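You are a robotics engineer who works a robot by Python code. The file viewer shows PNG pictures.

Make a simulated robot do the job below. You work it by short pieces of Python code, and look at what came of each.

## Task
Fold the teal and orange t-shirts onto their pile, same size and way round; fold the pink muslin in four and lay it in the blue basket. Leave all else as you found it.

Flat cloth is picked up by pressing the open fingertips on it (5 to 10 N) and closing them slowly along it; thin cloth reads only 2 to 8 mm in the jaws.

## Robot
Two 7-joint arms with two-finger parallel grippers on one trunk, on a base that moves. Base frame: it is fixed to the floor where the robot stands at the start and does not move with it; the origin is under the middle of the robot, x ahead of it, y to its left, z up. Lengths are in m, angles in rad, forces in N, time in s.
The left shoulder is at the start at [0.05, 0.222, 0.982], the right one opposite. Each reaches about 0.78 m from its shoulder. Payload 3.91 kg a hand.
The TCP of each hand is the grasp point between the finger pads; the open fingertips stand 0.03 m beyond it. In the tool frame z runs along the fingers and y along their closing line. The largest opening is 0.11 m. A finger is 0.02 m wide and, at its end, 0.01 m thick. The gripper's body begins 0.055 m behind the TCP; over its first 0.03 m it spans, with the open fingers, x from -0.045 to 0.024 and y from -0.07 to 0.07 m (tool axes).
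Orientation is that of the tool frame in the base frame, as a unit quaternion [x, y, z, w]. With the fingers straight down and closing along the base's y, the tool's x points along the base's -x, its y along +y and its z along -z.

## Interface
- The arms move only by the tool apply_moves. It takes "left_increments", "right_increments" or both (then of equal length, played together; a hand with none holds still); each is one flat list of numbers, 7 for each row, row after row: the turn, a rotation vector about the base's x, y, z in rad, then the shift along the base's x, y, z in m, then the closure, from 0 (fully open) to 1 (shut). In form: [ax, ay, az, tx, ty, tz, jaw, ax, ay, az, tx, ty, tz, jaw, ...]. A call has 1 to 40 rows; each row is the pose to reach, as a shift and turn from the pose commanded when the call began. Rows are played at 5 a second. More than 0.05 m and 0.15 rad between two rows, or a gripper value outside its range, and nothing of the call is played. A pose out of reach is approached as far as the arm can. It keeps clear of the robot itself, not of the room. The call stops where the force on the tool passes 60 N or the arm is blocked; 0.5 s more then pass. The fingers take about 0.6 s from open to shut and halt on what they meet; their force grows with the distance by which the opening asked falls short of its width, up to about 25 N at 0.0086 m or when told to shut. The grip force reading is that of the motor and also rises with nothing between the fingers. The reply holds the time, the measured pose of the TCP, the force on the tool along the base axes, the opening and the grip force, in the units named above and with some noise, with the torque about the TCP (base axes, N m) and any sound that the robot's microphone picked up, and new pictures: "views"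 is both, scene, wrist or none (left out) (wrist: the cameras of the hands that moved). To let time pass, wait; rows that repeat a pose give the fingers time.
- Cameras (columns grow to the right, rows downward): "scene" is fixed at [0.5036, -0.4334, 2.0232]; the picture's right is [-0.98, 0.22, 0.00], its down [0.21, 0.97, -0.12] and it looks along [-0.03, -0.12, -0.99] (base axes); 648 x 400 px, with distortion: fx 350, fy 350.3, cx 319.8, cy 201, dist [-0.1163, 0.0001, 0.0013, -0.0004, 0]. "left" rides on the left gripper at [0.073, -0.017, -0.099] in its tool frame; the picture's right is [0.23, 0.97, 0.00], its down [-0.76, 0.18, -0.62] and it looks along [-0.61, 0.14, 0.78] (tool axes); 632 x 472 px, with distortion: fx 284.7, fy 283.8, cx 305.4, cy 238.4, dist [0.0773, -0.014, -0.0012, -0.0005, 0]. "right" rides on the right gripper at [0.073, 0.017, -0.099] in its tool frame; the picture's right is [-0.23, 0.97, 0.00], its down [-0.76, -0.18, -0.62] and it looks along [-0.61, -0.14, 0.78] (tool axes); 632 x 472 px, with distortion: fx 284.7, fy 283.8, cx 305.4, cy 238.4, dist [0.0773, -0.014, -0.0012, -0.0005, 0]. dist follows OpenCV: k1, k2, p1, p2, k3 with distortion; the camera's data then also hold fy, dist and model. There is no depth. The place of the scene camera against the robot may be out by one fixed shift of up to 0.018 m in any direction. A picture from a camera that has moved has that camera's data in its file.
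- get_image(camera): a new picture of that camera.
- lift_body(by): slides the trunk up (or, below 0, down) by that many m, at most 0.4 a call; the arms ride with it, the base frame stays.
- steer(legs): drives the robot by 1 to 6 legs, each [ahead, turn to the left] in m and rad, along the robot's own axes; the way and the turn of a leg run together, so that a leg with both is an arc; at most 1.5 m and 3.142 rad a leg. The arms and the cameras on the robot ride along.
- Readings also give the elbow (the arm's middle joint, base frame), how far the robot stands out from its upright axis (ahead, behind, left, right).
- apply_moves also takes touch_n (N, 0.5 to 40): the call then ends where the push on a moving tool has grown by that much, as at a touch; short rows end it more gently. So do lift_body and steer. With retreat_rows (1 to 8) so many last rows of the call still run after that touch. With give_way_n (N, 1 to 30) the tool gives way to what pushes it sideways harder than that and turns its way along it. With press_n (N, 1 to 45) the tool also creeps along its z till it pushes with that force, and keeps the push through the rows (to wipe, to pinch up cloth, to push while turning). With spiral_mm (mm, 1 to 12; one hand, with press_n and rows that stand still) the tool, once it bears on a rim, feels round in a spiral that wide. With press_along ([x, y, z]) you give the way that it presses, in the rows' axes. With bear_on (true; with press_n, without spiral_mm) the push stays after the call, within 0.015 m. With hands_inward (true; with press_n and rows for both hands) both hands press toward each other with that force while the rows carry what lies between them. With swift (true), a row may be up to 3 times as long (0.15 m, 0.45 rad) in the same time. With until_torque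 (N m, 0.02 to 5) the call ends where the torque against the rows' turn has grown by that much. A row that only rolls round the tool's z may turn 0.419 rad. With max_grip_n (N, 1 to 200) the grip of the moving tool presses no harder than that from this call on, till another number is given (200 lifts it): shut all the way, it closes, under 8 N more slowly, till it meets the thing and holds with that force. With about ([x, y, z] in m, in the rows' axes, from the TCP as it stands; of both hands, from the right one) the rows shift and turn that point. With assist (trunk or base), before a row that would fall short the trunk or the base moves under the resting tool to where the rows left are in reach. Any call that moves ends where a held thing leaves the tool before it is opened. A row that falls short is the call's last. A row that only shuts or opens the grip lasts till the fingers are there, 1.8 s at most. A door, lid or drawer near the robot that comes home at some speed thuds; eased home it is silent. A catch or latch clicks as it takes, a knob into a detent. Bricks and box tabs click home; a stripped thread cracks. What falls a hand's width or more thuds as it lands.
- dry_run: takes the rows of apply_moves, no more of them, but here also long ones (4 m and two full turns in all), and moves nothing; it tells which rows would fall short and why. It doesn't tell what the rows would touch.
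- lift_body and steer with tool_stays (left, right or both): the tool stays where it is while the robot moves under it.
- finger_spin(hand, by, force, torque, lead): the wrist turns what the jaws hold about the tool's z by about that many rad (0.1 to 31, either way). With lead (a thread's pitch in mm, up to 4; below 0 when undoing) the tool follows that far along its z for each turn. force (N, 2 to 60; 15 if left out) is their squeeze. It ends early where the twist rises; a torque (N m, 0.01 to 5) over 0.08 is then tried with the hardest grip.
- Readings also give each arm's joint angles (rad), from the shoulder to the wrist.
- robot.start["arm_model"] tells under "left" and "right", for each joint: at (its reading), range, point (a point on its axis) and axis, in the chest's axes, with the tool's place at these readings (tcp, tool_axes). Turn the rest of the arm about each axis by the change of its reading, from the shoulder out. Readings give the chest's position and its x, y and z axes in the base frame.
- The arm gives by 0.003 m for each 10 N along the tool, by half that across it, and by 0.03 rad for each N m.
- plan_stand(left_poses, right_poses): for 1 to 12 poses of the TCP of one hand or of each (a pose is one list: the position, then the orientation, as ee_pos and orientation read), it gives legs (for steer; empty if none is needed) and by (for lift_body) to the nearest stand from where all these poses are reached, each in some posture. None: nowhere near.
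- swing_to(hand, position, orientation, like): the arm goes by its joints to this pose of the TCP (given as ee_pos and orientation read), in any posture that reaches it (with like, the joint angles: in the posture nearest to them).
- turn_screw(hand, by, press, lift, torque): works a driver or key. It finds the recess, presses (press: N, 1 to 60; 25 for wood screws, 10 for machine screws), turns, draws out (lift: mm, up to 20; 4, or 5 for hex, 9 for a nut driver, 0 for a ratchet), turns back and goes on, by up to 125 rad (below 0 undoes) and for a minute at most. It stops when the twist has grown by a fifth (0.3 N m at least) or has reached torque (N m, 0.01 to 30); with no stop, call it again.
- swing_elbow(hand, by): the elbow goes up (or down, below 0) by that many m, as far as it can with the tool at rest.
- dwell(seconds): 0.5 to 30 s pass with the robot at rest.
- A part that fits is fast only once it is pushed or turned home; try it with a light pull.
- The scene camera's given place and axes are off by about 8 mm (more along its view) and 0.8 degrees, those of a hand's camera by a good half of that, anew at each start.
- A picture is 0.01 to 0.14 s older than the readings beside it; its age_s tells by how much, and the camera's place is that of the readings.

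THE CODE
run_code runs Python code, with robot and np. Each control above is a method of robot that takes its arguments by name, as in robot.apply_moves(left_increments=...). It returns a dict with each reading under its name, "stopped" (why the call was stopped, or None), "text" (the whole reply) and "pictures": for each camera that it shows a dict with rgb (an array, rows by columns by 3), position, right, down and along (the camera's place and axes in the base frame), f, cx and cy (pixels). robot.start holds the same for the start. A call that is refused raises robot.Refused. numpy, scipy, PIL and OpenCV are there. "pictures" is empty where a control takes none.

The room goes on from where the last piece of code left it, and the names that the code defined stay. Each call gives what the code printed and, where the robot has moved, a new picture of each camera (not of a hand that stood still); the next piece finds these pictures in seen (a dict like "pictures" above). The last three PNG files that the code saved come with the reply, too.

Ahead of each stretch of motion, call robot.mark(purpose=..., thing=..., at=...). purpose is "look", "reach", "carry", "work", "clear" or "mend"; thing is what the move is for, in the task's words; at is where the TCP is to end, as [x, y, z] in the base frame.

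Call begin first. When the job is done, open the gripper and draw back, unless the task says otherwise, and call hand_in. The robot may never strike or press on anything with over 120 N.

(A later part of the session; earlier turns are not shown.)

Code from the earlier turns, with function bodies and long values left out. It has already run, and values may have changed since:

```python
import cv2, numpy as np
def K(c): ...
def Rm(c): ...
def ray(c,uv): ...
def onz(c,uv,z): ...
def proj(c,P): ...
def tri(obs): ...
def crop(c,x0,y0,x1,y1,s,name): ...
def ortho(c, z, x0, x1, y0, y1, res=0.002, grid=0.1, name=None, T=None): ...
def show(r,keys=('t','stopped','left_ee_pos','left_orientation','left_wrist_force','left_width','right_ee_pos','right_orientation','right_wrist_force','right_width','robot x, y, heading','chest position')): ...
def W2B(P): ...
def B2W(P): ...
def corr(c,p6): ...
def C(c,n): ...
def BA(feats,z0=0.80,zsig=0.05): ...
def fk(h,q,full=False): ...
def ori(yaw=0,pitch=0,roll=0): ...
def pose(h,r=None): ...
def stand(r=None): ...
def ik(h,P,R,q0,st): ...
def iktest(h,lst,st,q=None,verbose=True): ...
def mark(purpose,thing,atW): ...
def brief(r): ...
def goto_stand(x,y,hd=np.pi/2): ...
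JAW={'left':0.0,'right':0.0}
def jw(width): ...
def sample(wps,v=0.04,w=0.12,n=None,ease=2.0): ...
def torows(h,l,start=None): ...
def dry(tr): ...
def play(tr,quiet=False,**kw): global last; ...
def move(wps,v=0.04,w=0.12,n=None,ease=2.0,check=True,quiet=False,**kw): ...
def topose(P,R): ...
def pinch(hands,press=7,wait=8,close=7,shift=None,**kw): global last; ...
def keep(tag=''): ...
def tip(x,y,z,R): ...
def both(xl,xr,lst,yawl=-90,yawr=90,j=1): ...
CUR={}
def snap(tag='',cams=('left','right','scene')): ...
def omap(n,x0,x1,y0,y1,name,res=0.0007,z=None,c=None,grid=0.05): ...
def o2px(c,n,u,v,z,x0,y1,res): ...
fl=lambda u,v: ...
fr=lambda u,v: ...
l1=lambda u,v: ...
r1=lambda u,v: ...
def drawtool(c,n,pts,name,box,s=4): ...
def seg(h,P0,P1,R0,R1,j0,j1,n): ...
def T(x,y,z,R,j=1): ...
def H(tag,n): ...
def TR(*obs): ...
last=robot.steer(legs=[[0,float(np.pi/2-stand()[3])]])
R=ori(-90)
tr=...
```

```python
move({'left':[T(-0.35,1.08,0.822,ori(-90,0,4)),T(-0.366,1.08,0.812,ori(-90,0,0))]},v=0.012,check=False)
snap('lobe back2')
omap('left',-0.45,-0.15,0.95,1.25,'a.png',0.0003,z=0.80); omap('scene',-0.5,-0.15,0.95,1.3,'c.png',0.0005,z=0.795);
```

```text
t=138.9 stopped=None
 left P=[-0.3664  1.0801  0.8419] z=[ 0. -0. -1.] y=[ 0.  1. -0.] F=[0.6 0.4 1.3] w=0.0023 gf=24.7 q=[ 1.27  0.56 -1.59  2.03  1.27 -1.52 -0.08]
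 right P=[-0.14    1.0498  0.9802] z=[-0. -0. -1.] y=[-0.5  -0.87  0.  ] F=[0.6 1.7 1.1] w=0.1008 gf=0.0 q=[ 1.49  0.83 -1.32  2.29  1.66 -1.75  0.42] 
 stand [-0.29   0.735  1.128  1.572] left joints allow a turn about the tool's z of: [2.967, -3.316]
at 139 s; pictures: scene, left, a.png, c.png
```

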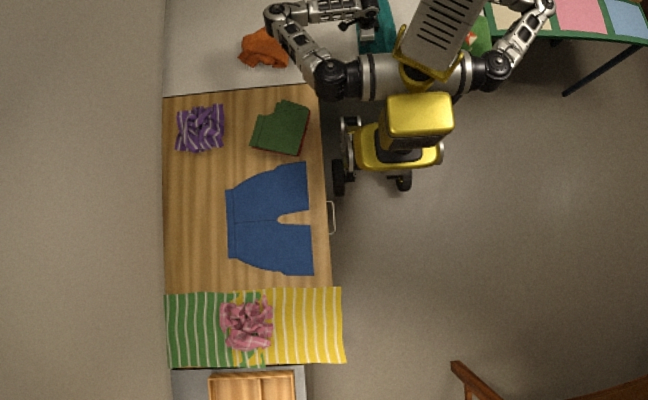

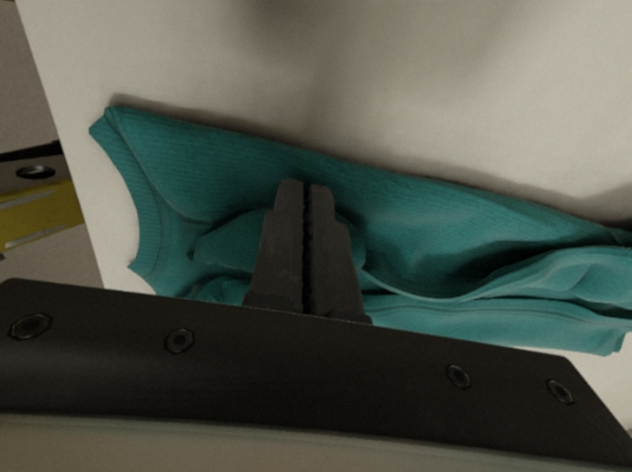

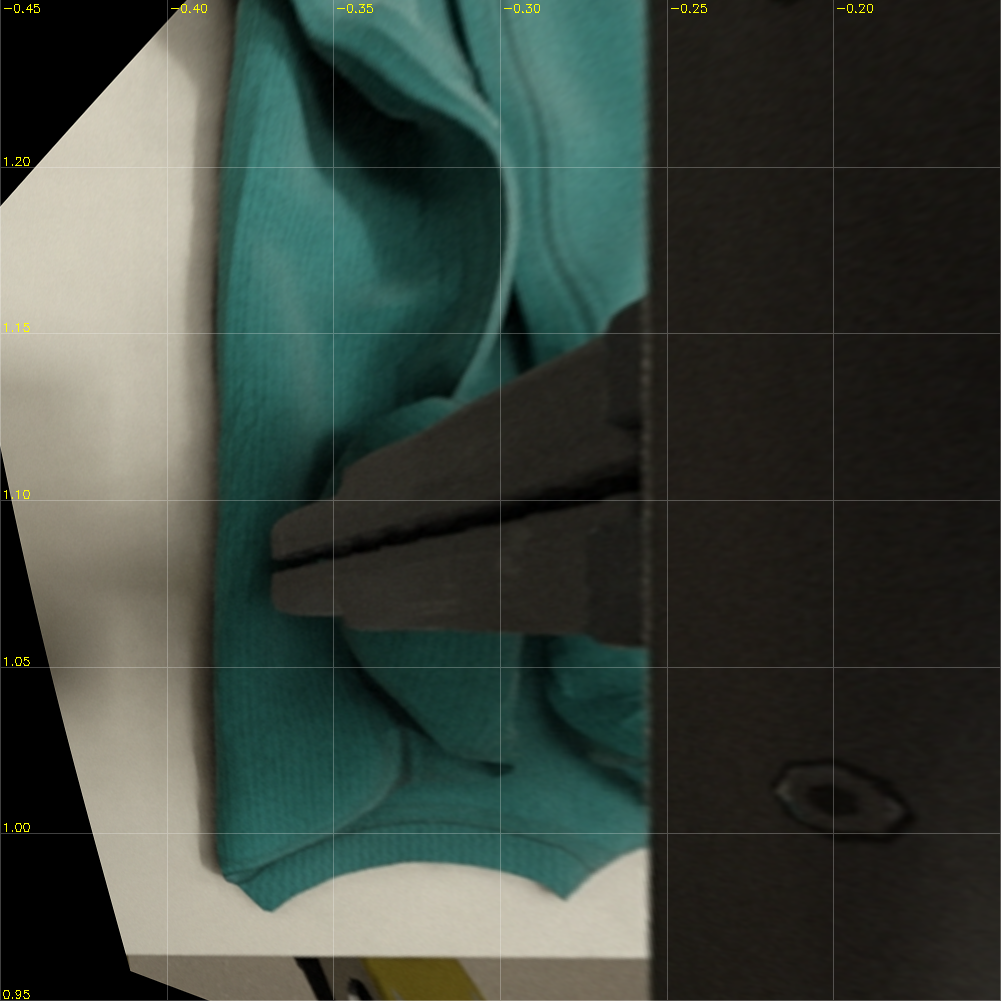

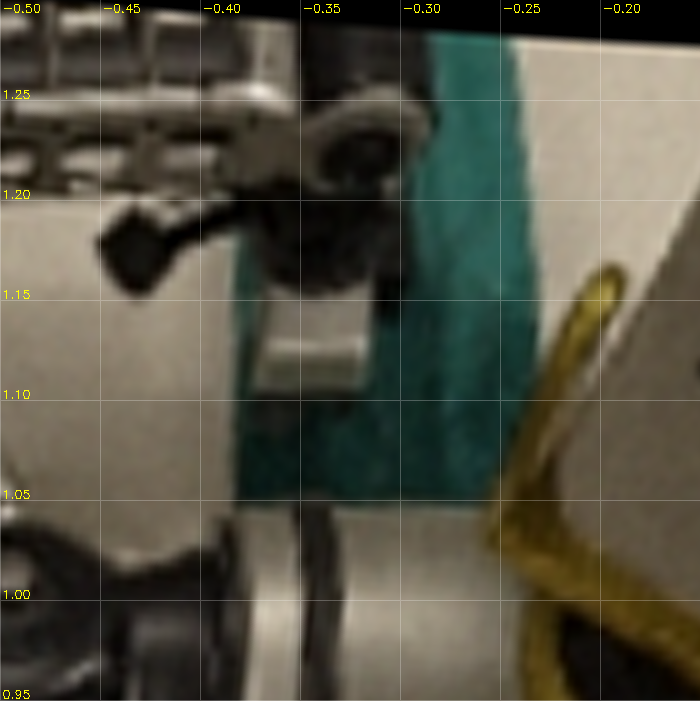

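```python
move({'left':[T(-0.40,1.078,0.855,ori(-90,0,-5)),T(-0.455,1.075,0.875,ori(-90,0,-10))]},v=0.018,check=False)
snap('lobe out')
omap('left',-0.5,-0.15,0.95,1.3,'a.png',0.0004,z=0.79); omap('scene',-0.55,-0.15,0.95,1.3,'c.png',0.0005,z=0.79); crop(CUR['right'],200,100,520,330,4,'b.png')
```

```text
t=141.1 stopped=None
 left P=[-0.4598  1.0747  0.9041] z=[ 0.17 -0.01 -0.99] y=[ 0.  1. -0.] F=[1.4 0.1 0.2] w=0.0023 gf=24.8 q=[ 1.32  1.01 -1.44  2.23  1.49 -1.44 -0.36]
 right P=[-0.14    1.0498  0.9802] z=[-0. -0. -1.] y=[-0.5  -0.87  0.  ] F=[0.8 1.5 1.2] w=0.1008 gf=0.0 q=[ 1.49  0.83 -1.32  2.29  1.66 -1.75  0.41] 
 stand [-0.29   0.735  1.128  1.572] left joints allow a turn about the tool's z of: [2.618, -3.316]
at 141 s; pictures: scene, left, a.png, c.png, b.png
```

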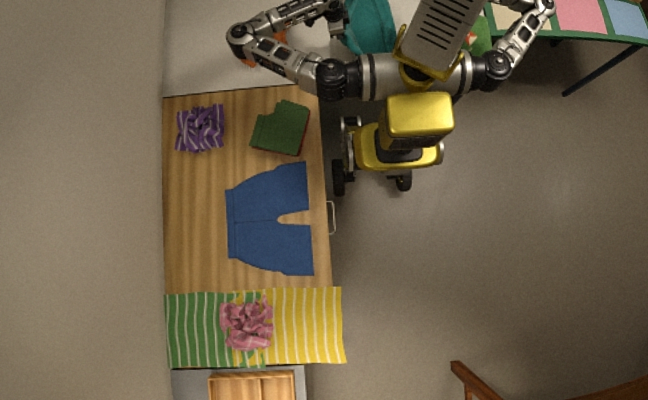

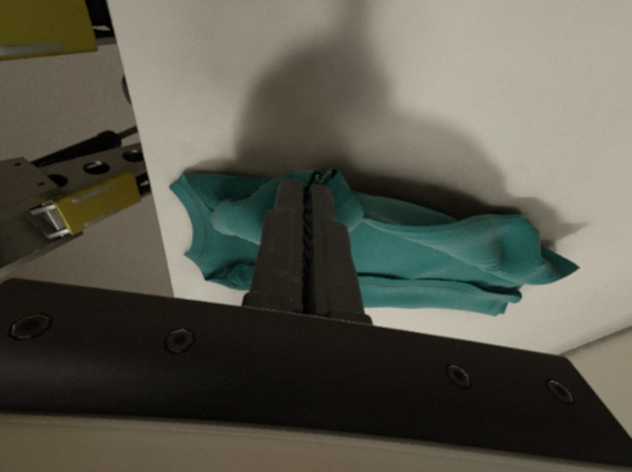

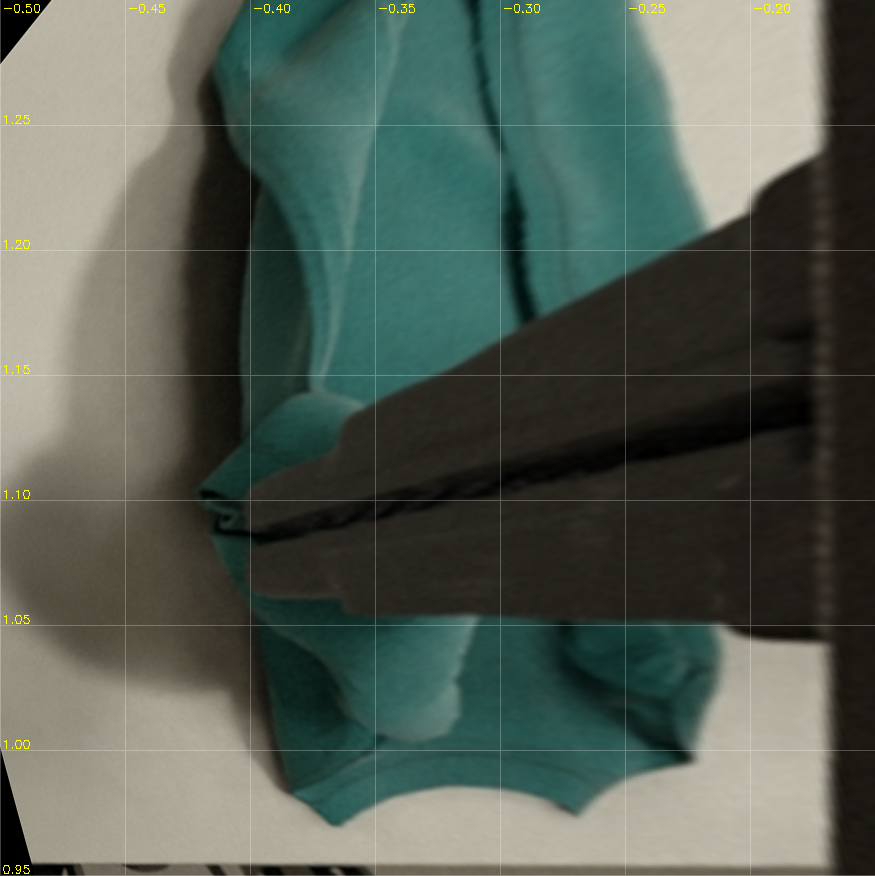

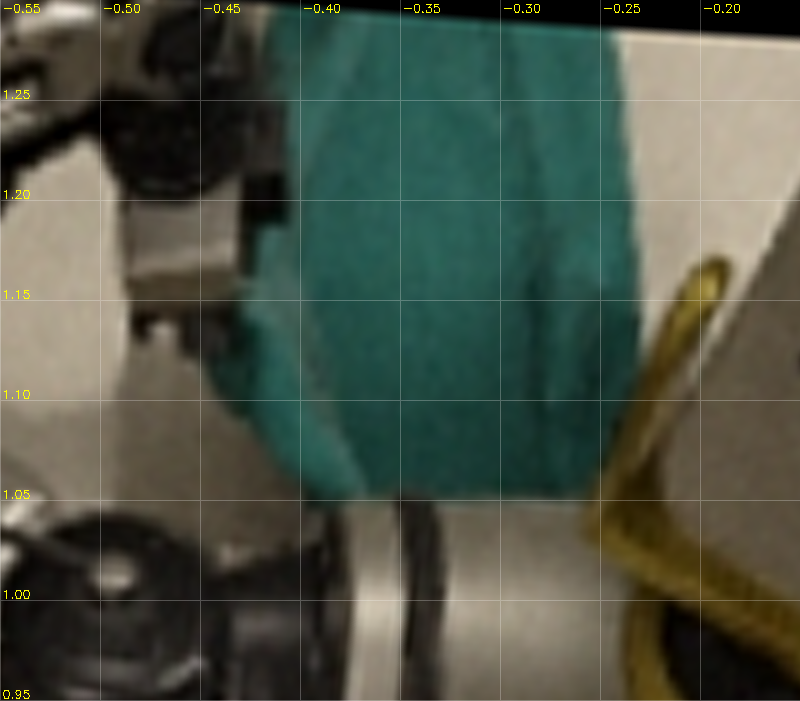

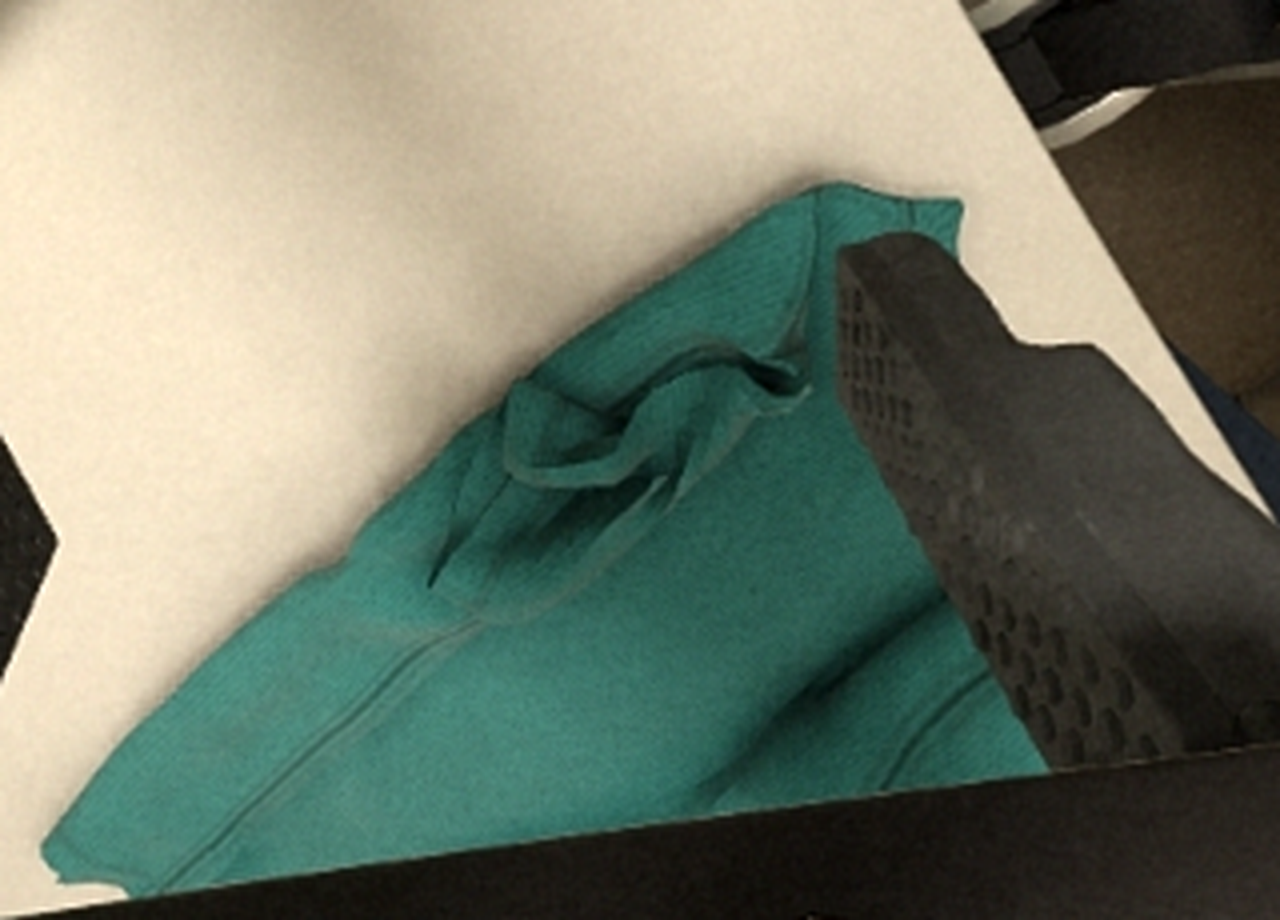

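```python
move({'left':[T(-0.405,1.077,0.86,ori(-90,0,-3)),T(-0.372,1.079,0.835,ori(-90,0,0)),T(-0.36,1.08,0.81,ori(-90,0,0))]},v=0.016,check=False)
snap('lobe back3')
omap('left',-0.45,-0.15,0.95,1.3,'a.png',0.0003,z=0.80); omap('scene',-0.5,-0.15,0.95,1.3,'c.png',0.0005,z=0.795);
```

```text
t=143.9 stopped=None
 left P=[-0.3603  1.0804  0.8399] z=[ 0.    0.01 -1.  ] y=[0.   1.   0.01] F=[-1.   0.9  1.6] w=0.0023 gf=25.5 q=[ 1.28  0.53 -1.61  2.02  1.26 -1.51 -0.07]
 right P=[-0.1402  1.0497  0.9803] z=[-0. -0. -1.] y=[-0.5  -0.87  0.  ] F=[0.8 1.4 1.1] w=0.1008 gf=0.0 q=[ 1.49  0.83 -1.32  2.29  1.66 -1.75  0.41] 
 stand [-0.29   0.735  1.129  1.572] left joints allow a turn about the tool's z of: [2.967, -3.316]
at 144 s; pictures: scene, left, a.png, c.png
```

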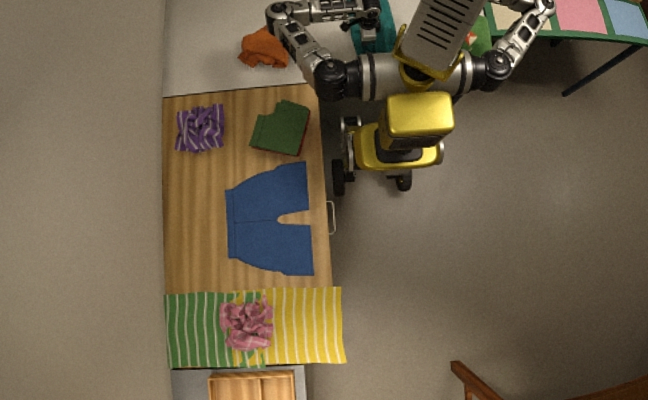

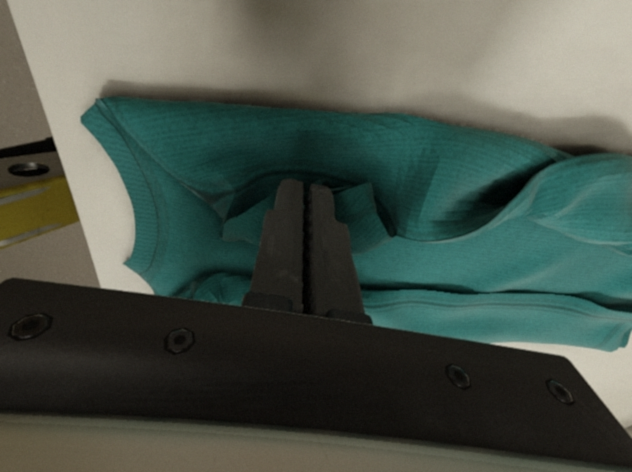

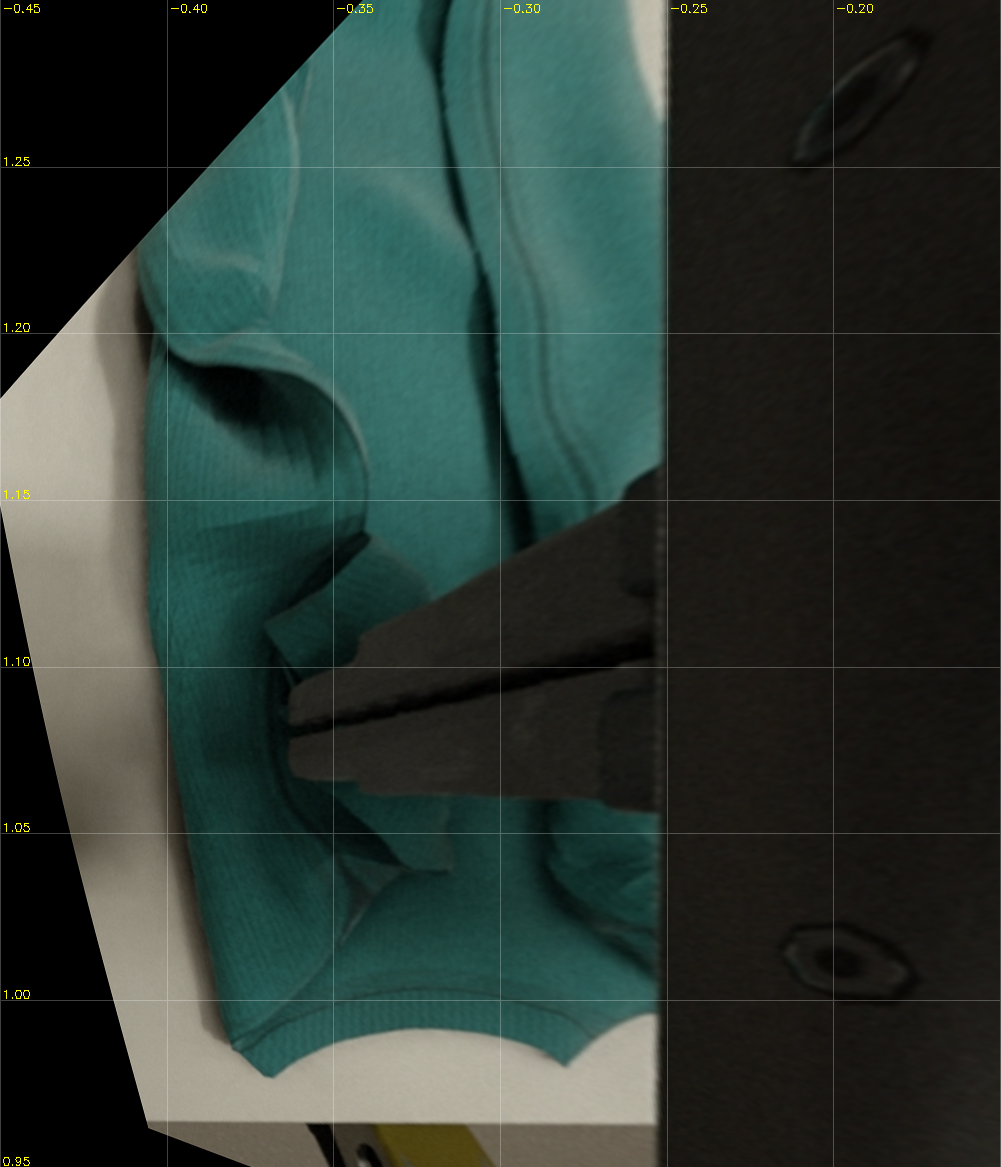

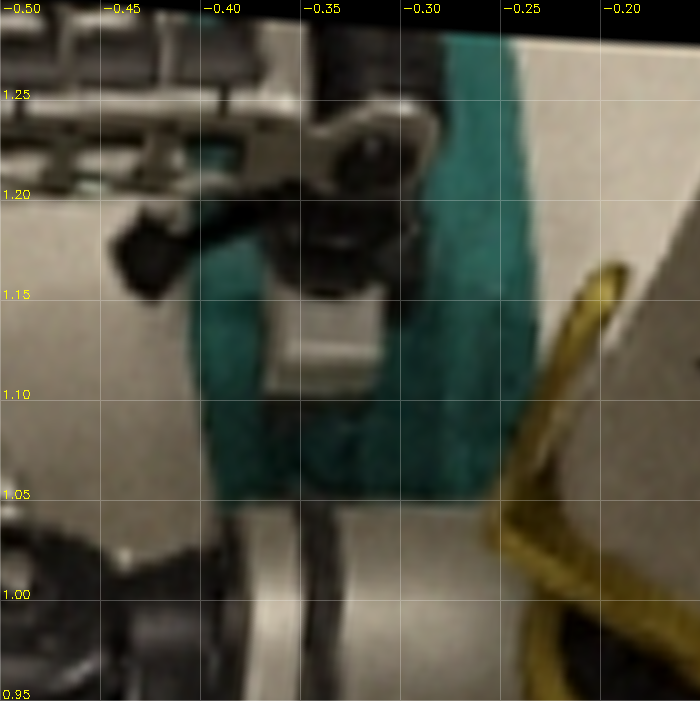

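```python
mark('mend','teal t-shirt hem',[-0.42,1.26,0.95])
move({'left':[T(-0.348,1.078,0.808,ori(-90)),T(-0.348,1.078,0.81,ori(-90),jw(0.03)),T(-0.352,1.082,0.86,ori(-90),jw(0.04)),([-0.42,1.23,0.95],ori(-20),jw(0.08))],
      'right':[([-0.14,1.05,0.98],ori(60),jw(0.10)),([-0.14,1.05,0.98],ori(60),jw(0.10)),([-0.15,1.09,0.98],ori(65),jw(0.10)),([-0.19,1.25,0.97],ori(85),jw(0.10))]},v=0.03)
snap('hem fix')
omap('left',-0.5,-0.2,1.12,1.42,'a.png',0.0003,z=0.80); omap('right',-0.5,-0.2,1.0,1.42,'b.png',0.0004,z=0.80);
```

```text
DRY: every row is in reach
t=148.5 stopped=None
 left P=[-0.4197  1.2296  0.9506] z=[ 0.  0. -1.] y=[-0.94  0.34 -0.  ] F=[ 1.  -0.8  0.1] w=0.0802 gf=0.1 q=[ 1.48  0.53 -1.41  1.51  1.49 -1.68  0.62]
 right P=[-0.19    1.2505  0.9692] z=[ 0. -0. -1.] y=[-0.09 -1.    0.  ] F=[1.4 0.3 1.7] w=0.1008 gf=0.0 q=[ 1.52  0.39 -1.39  1.35  1.49 -1.72 -0.54] 
 stand [-0.29   0.735  1.129  1.572] left joints allow a turn about the tool's z of: [3.491, -2.443] right joints allow a turn about the tool's z of: [3.491, -2.443]
at 148 s; pictures: scene, right, left, a.png, b.png
```

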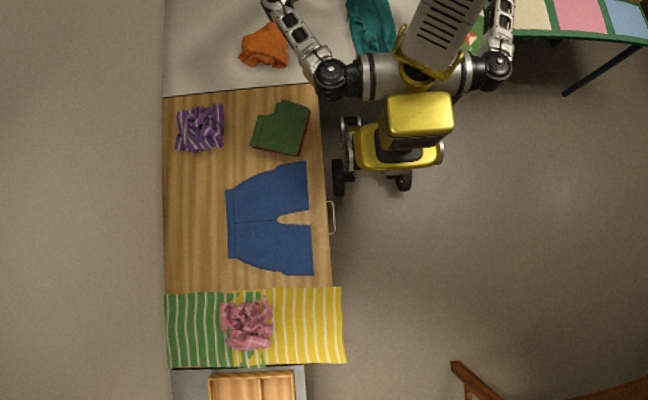

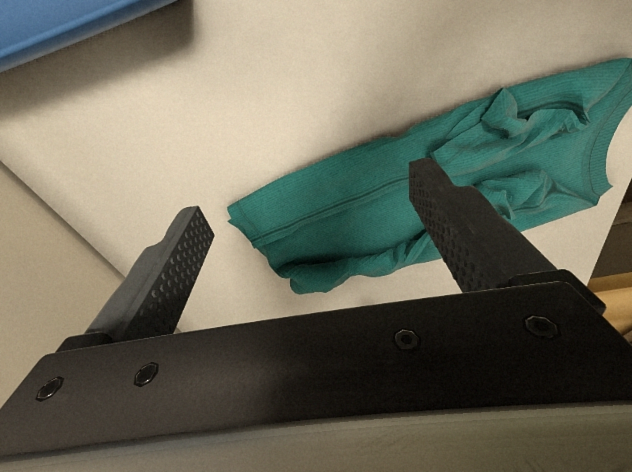

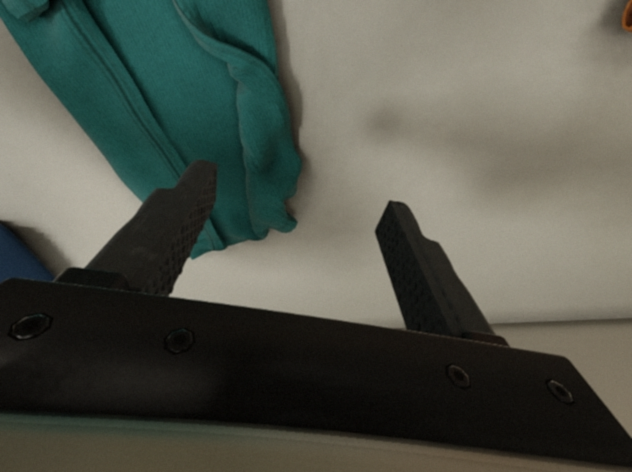

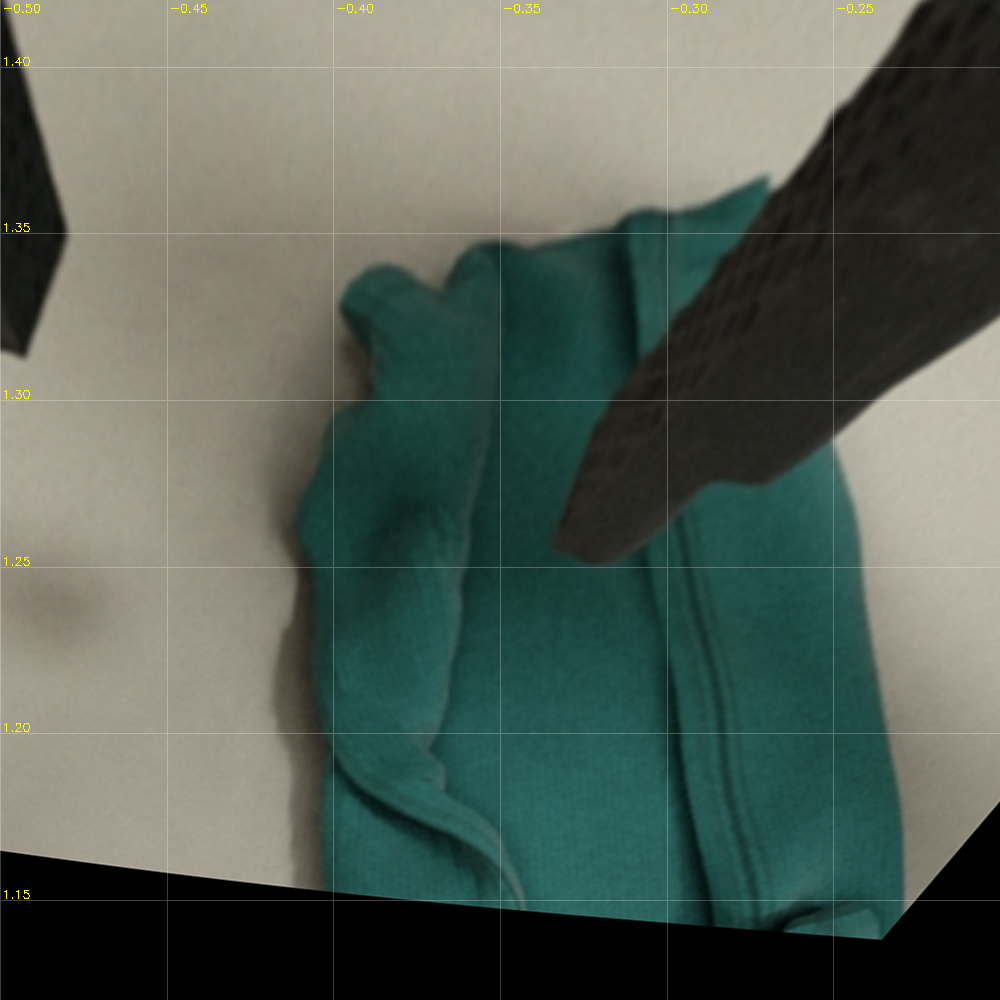

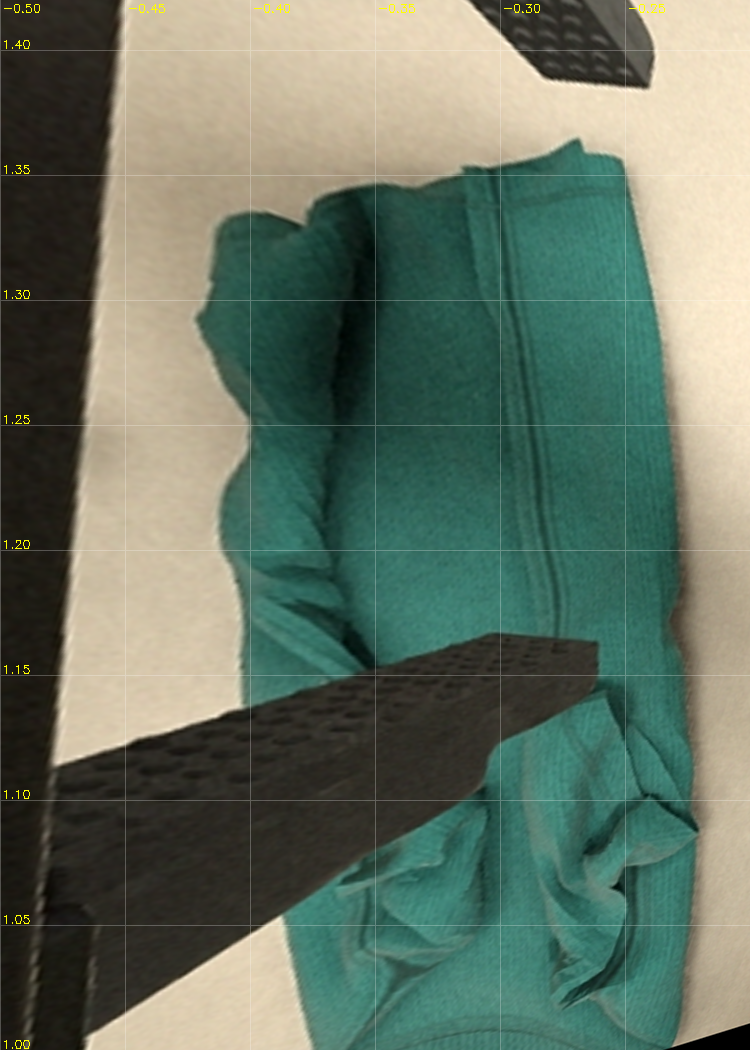

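```python
Rr=ori(0,0,-42); j=jw(0.036)
move({'left':[T(-0.44,1.275,0.86,ori(0,0,-35),jw(0.045)),T(-0.412,1.28,0.826,Rr,j),T(-0.389,1.28,0.809,Rr,j)]},v=0.03)
snap('hem fix2'); crop(CUR['right'],200,150,460,330,5,'a.png')
```

```text
DRY: every row is in reach
t=151.0 stopped=None
 left P=[-0.4091  1.2805  0.8308] z=[ 0.67 -0.   -0.74] y=[-0.74  0.   -0.67] F=[-1.  -1.2 -0.1] w=0.0361 gf=0.1 q=[ 1.06  0.55 -1.17  1.1   1.84 -1.18  0.3 ]
 right P=[-0.1897  1.2505  0.9693] z=[ 0. -0. -1.] y=[-0.09 -1.    0.  ] F=[1.5 0.3 1.7] w=0.1008 gf=0.0 q=[ 1.52  0.4  -1.39  1.35  1.49 -1.72 -0.54] 
 stand [-0.29   0.735  1.128  1.572] left joints allow a turn about the tool's z of: [3.316, -2.793]
at 151 s; pictures: scene, left, a.png
```

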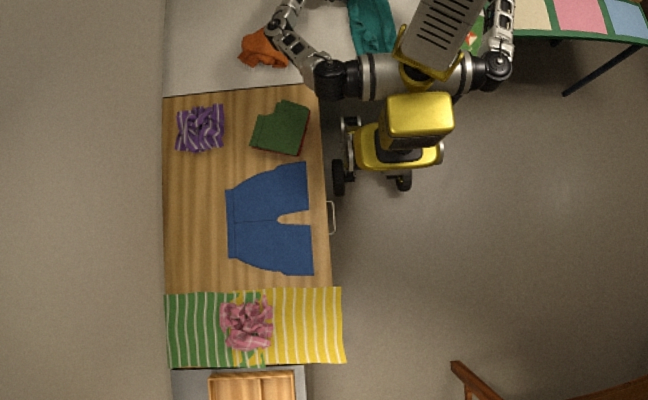

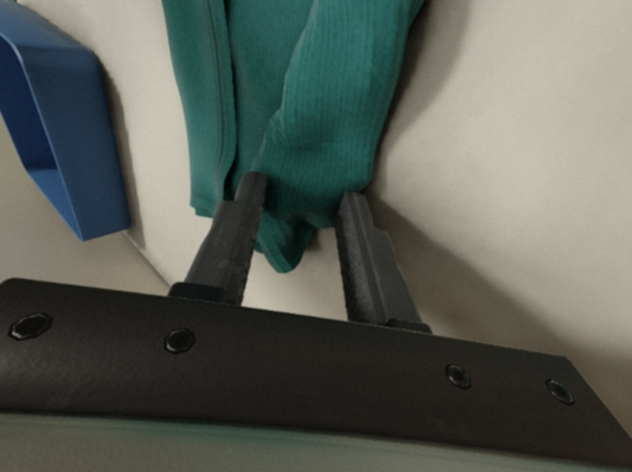

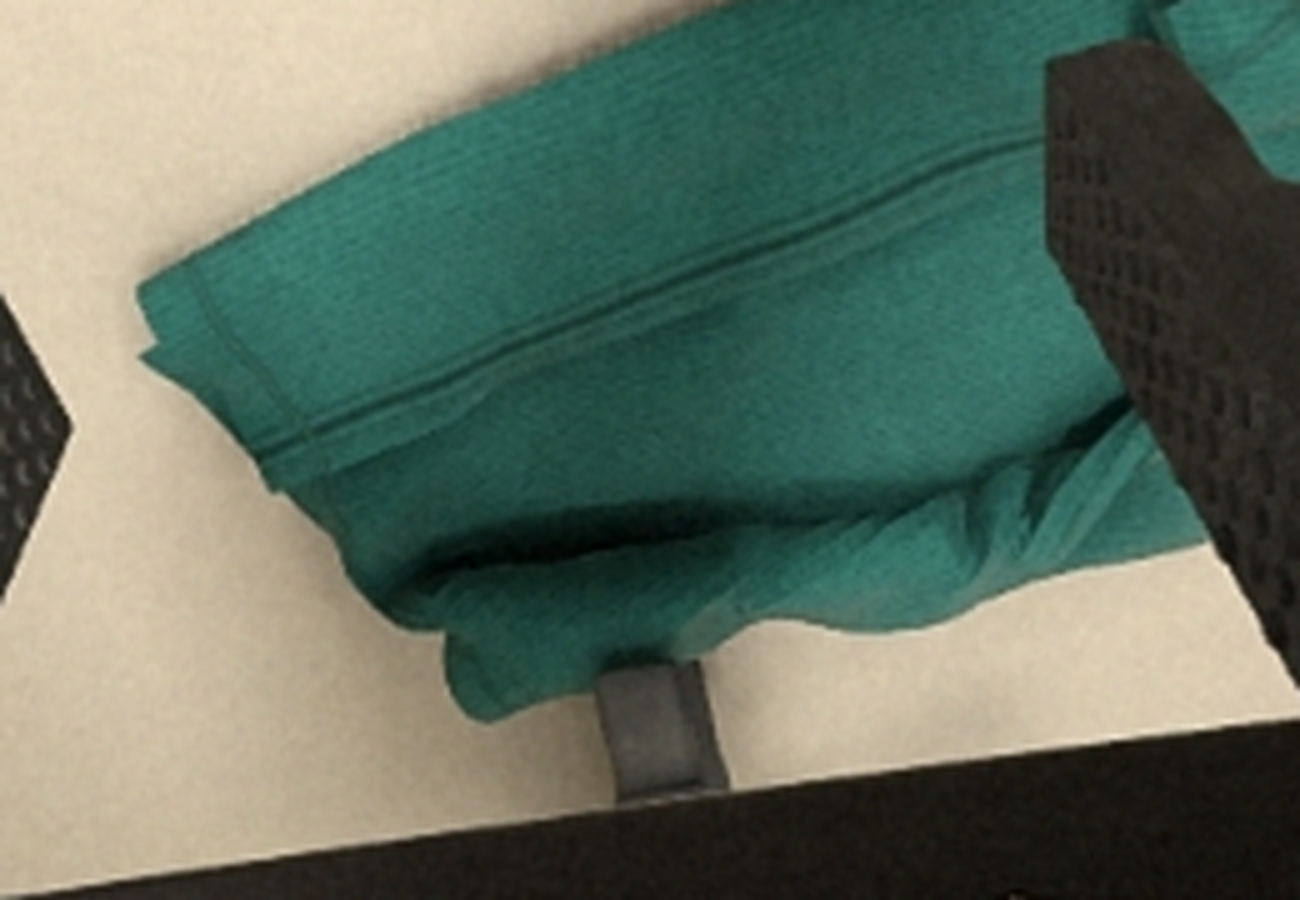

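```python
P0=pose('left')[0]; P1=tip(-0.388,1.28,0.802,Rr)
play({'left':seg('left',P0,P1,Rr,Rr,JAW['left'],1,4)+[(P1,Rr,1)]})
if last['left_width']>0.001:
    move({'left':[T(-0.385,1.282,0.83,ori(0,0,-30)),T(-0.355,1.284,0.842,ori(0,0,-8)),T(-0.332,1.286,0.822,ori(0,0,10)),T(-0.325,1.287,0.806,ori(0,0,18))]},v=0.016,w=0.1)
    snap('hem fix3'); omap('left',-0.5,-0.2,1.12,1.42,'a.png',0.0003,z=0.80); omap('right',-0.5,-0.2,1.0,1.42,'b.png',0.0004,z=0.80);
```

```text
t=152.1 stopped=None
 left P=[-0.408   1.2795  0.8246] z=[ 0.67 -0.   -0.75] y=[-0.75 -0.   -0.67] F=[-0.4 -1.1  1.2] w=0.0027 gf=2.7 q=[ 1.05  0.55 -1.17  1.09  1.83 -1.18  0.3 ]
 right P=[-0.1898  1.2505  0.9693] z=[ 0. -0. -1.] y=[-0.09 -1.    0.  ] F=[1.3 0.2 1.7] w=0.1008 gf=0.0 q=[ 1.52  0.4  -1.39  1.35  1.49 -1.72 -0.54] 
 stand [-0.29   0.735  1.128  1.572] left joints allow a turn about the tool's z of: [3.316, -2.793]
DRY: left hand would fall short: row 13 (row 13: the arm would meet the other arm; short by 0.006 m and 0.035 rad; the last pose is in reach with the trunk moved by 0.05 m; with assist the robot looks for a place from which the rows are in reach)
t=155.0 stopped=None
 left P=[-0.3193  1.2871  0.8397] z=[-0.27 -0.   -0.96] y=[-0.96 -0.    0.27] F=[-0.6  0.4  2.3] w=0.0021 gf=25.7 q=[ 1.38 -0.13 -1.62  0.64  1.29 -1.6   0.8 ]
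 right P=[-0.19    1.2504  0.9694] z=[ 0. -0. -1.] y=[-0.09 -1.    0.  ] F=[1.2 0.7 1.5] w=0.1008 gf=0.1 q=[ 1.52  0.4  -1.39  1.35  1.49 -1.72 -0.54] 
 stand [-0.29   0.735  1.128  1.572] left hand out of reach, approached as far as the arm can: row 13 (row 13: the arm would meet the other arm; short by 0.006 m and 0.035 rad) left joints allow a turn about the tool's z of: [3.665, -2.269]
at 155 s; pictures: scene, left, a.png, b.png
```

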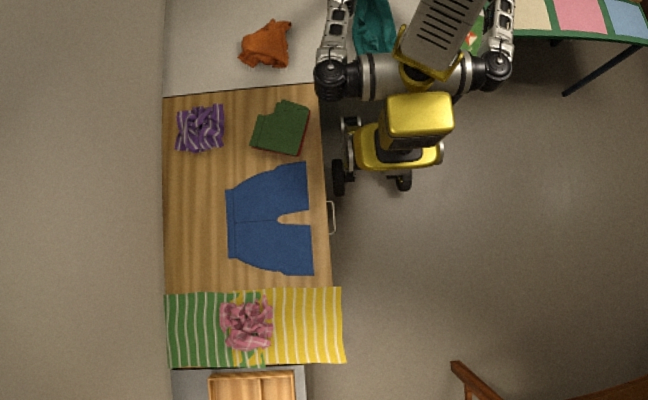

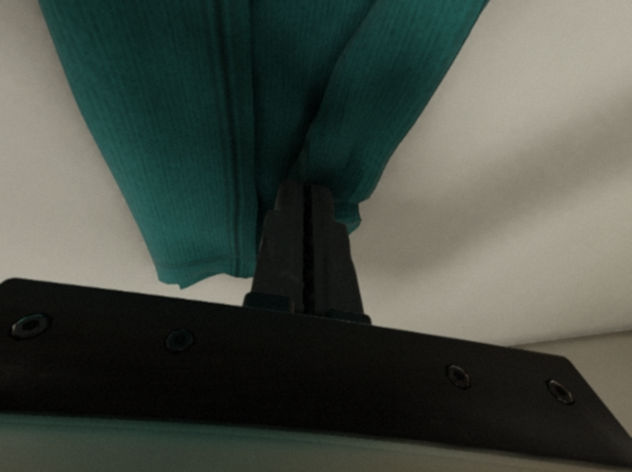

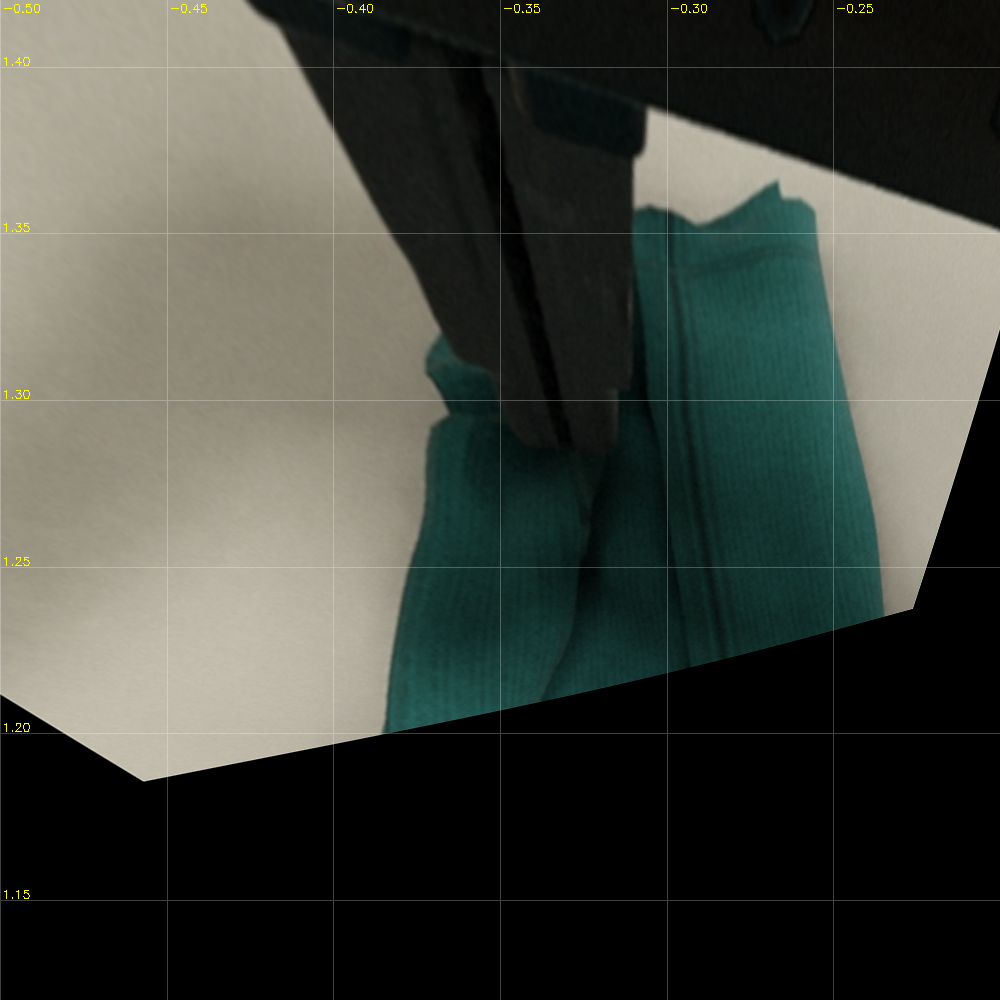

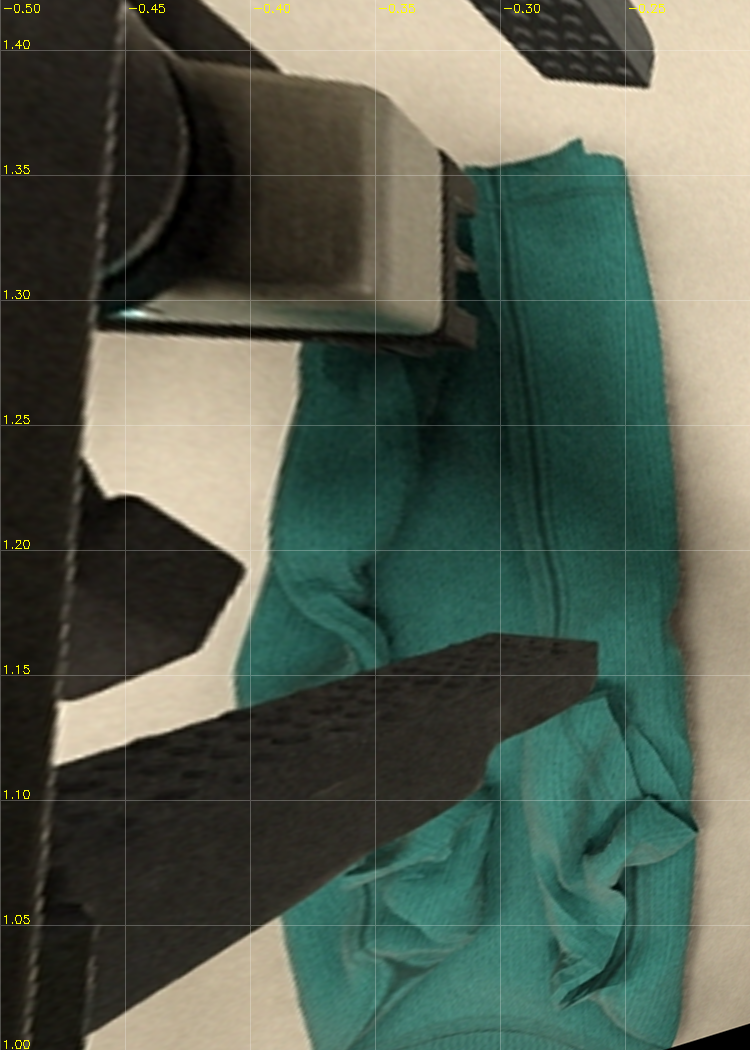

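```python
def move(wps,v=0.04,w=0.12,n=None,ease=2.0,check=True,quiet=False,force=False,**kw):
    tr=sample(wps,v,w,n,ease)
    if check:
        r=dry(tr)
        if 'every row is in reach' not in r['text'] and not force: raise RuntimeError('not in reach')
    return play(tr,quiet,**kw)
for hd in (72,68,60):
    st=np.array([-0.29,0.735,1.13,np.deg2rad(hd)]); print(hd)
    iktest('left',[([-0.31,1.25,0.9],ori(-60)),([-0.31,1.335,0.812],ori(-90)),T(-0.31,1.17,0.915,ori(-90,10))[:2],T(-0.315,1.02,0.812,ori(-90,22))[:2],T(-0.37,1.15,0.785,ori(-90,0,-15))[:2],T(-0.015,1.2,1.06,ori(-90,25,-15))[:2],T(-0.015,1.02,0.86,ori(-90,40,-15))[:2]],st)
    iktest('right',[([-0.2,1.15,0.95],ori(80)),T(-0.26,1.15,0.785,ori(90,0,15))[:2],T(0.09,1.2,1.06,ori(90,25,15))[:2],T(0.09,1.02,0.86,ori(90,40,15))[:2]],st)
```

```text
72
left [-0.31  1.25  0.9 ] q [ 1.42  0.68 -1.49  1.6   1.45 -1.56  0.18] err 0.000 0.00 elbow [-0.57  1.13  1.09]
left [-0.31   1.335  0.812] q [ 1.31  0.47 -1.54  1.02  1.42 -1.38 -0.69] err 0.000 0.00 elbow [-0.51  1.14  1.06]
left [-0.31   1.165  0.945] q [ 1.5   0.77 -1.49  2.08  1.37 -1.64  0.04] err 0.000 0.00 elbow [-0.6   1.13  1.12]
left [-0.315  1.009  0.84 ] q [ 1.07  0.53 -1.74  2.48  0.68 -1.91  0.65] err 0.003 0.01 elbow [-0.54  1.11  1.  ]
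left [-0.378  1.15   0.814] q [ 1.13  1.12 -1.54  2.08  1.3  -1.1  -0.29] err 0.000 0.00 elbow [-0.69  1.06  1.07]
left [-0.023  1.188  1.086] q [ 1.76 -0.09 -1.4   1.22  1.26 -1.53 -0.02] err 0.000 0.00 elbow [-0.35  1.11  1.19]
left [-0.023  1.001  0.882] q [ 1.45 -0.37 -1.86  1.64  0.77 -1.65  0.75] err 0.000 0.00 elbow [-0.28  1.07  1.09]
right [-0.2   1.15  0.95] q [ 1.49  0.11 -1.43  1.49  1.48 -1.69 -0.34] err 0.000 0.00 elbow [0.04 0.99 1.11]
right [-0.252  1.15   0.814] q [ 1.19  0.08 -1.52  1.38  1.34 -1.3  -0.61] err 0.000 0.00 elbow [0.03 0.98 1.02]
right [0.098 1.188 1.086] q [ 1.55  0.83 -1.12  1.45  1.64 -1.51 -1.32] err 0.000 0.00 elbow [0.2  0.85 1.13]
right [0.098 1.001 0.882] q [ 0.98  1.62 -1.42  2.24  1.36 -0.47 -1.35] err 0.000 0.00 elbow [0.22 0.63 1.13]
68
left [-0.31  1.25  0.9 ] q [ 1.41  0.79 -1.49  1.67  1.46 -1.55  0.21] err 0.000 0.00 elbow [-0.58  1.14  1.1 ]
left [-0.31   1.335  0.812] q [ 1.31  0.6  -1.55  1.13  1.42 -1.37 -0.64] err 0.000 0.00 elbow [-0.52  1.15  1.06]
left [-0.31   1.165  0.945] q [ 1.5   0.87 -1.48  2.14  1.38 -1.64  0.08] err 0.000 0.00 elbow [-0.6   1.14  1.12]
left [-0.315  1.009  0.84 ] q [ 0.99  0.56 -1.68  2.48  0.66 -1.98  0.66] err 0.010 0.04 elbow [-0.53  1.12  0.98]
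left [-0.378  1.15   0.814] q [ 0.74  1.2  -1.12  2.13  1.24 -1.19 -0.31] err 0.000 0.00 elbow [-0.69  1.05  1.04]
left [-0.023  1.188  1.086] q [ 1.6  -0.03 -1.19  1.31  1.04 -1.71 -0.04] err 0.000 0.00 elbow [-0.34  1.13  1.15]
left [-0.023  1.001  0.882] q [ 1.25 -0.27 -1.73  1.68  0.56 -1.81  0.62] err 0.000 0.00 elbow [-0.29  1.08  1.04]
right [-0.2   1.15  0.95] q [ 1.49  0.01 -1.44  1.41  1.47 -1.69 -0.39] err 0.000 0.00 elbow [0.03 0.98 1.11]
right [-0.252  1.15   0.814] q [ 1.19 -0.01 -1.53  1.3   1.35 -1.31 -0.67] err 0.000 0.00 elbow [0.02 0.96 1.02]
right [0.098 1.188 1.086] q [ 1.56  0.71 -1.13  1.37  1.62 -1.51 -1.36] err 0.000 0.00 elbow [0.19 0.85 1.14]
right [0.098 1.001 0.882] q [ 0.95  1.51 -1.35  2.2   1.36 -0.54 -1.36] err 0.000 0.00 elbow [0.22 0.62 1.11]
60
left [-0.31  1.25  0.9 ] q [ 1.41  1.02 -1.5   1.82  1.47 -1.53  0.27] err 0.000 0.00 elbow [-0.58  1.16  1.1 ]
left [-0.31   1.335  0.812] q [ 1.29  0.85 -1.56  1.32  1.44 -1.34 -0.56] err 0.000 0.00 elbow [-0.54  1.17  1.07]
left [-0.31   1.165  0.945] q [ 1.49  1.08 -1.48  2.27  1.39 -1.64  0.13] err 0.000 0.00 elbow [-0.6   1.15  1.12]
left [-0.315  1.009  0.84 ] q [ 1.06  0.58 -1.78  2.48  0.75 -1.98  0.86] err 0.024 0.10 elbow [-0.47  1.16  1.  ]
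left [-0.378  1.15   0.814] q [-0.13  0.51  0.17  2.23  0.81 -1.9  -0.75] err 0.000 0.00 elbow [-0.59  0.95  0.87]
left [-0.023  1.188  1.086] q [ 1.42  0.07 -0.94  1.47  0.81 -1.93 -0.06] err 0.000 0.00 elbow [-0.31  1.15  1.1 ]
left [-0.023  1.001  0.882] q [ 1.05 -0.13 -1.57  1.78  0.34 -1.98  0.51] err 0.000 0.00 elbow [-0.28  1.08  0.98]
right [-0.2   1.15  0.95] q [ 1.5  -0.18 -1.45  1.24  1.47 -1.67 -0.51] err 0.000 0.00 elbow [0.01 0.95 1.11]
right [-0.252  1.15   0.814] q [ 1.19 -0.21 -1.55  1.12  1.38 -1.31 -0.79] err 0.000 0.00 elbow [-0.01  0.94  1.02]
right [0.098 1.188 1.086] q [ 1.59  0.47 -1.15  1.18  1.61 -1.51 -1.45] err 0.000 0.00 elbow [0.17 0.84 1.14]
right [0.098 1.001 0.882] q [ 0.93  1.26 -1.24  2.1   1.37 -0.69 -1.41] err 0.000 0.00 elbow [0.21 0.61 1.07]
at 155 s; pictures: none, as the robot has not moved
```

```python
mark('reach','teal t-shirt hem',[-0.31,1.335,0.84])
move({'left':[T(-0.33,1.287,0.811,ori(0,0,13),jw(0.028)),T(-0.335,1.287,0.86,ori(-10,0,6),jw(0.04)),([-0.44,1.29,0.91],ori(-50),jw(0.055))],
      'right':[([-0.18,1.24,0.97],ori(85),jw(0.10)),([-0.17,1.2,0.98],ori(80),jw(0.10)),([-0.2,1.12,1.0],ori(75),jw(0.10))]},v=0.035,quiet=True)
last=robot.steer(legs=[[0,float(np.deg2rad(73)-stand()[3])]]); brief(last)
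move({'left':[([-0.308,1.334,0.855],ori(-90),jw(0.055))]})
snap('pre half'); omap('left',-0.45,-0.15,1.15,1.42,'a.png',0.0003,z=0.79); omap('right',-0.5,-0.15,0.93,1.42,'b.png',0.0005,z=0.795);
```

```text
DRY: every row is in reach
t=159.2 stopped=None
 left P=[-0.268   1.3094  0.9098] z=[ 0.  0. -1.] y=[-0.38  0.92  0.  ] F=[ 0.7 -0.5  1.1] w=0.0552 gf=0.1 q=[ 1.46  0.43 -1.48  1.18  1.46 -1.57 -0.14]
 right P=[-0.0895  1.076   1.    ] z=[ 0.  0. -1.] y=[-0.53 -0.85 -0.  ] F=[1.5 0.4 0.4] w=0.1008 gf=0.1 q=[ 1.54  0.56 -1.33  1.94  1.63 -1.79  0.07] 
 stand [-0.29   0.735  1.13   1.266] 
DRY: every row is in reach
t=160.9 stopped=None
 left P=[-0.3083  1.3345  0.8547] z=[-0. -0. -1.] y=[ 0.  1. -0.] F=[ 1.  -0.2  1.5] w=0.0552 gf=0.1 q=[ 1.37  0.47 -1.5   1.06  1.43 -1.47 -0.68]
 right P=[-0.0894  1.0759  1.0002] z=[ 0.  0. -1.] y=[-0.53 -0.85 -0.  ] F=[1.4 0.5 0.3] w=0.1008 gf=0.0 q=[ 1.54  0.56 -1.33  1.94  1.63 -1.78  0.07] 
 stand [-0.29   0.735  1.13   1.264] left joints allow a turn about the tool's z of: [2.269, -3.665]
at 161 s; pictures: scene, right, left, a.png, b.png
```

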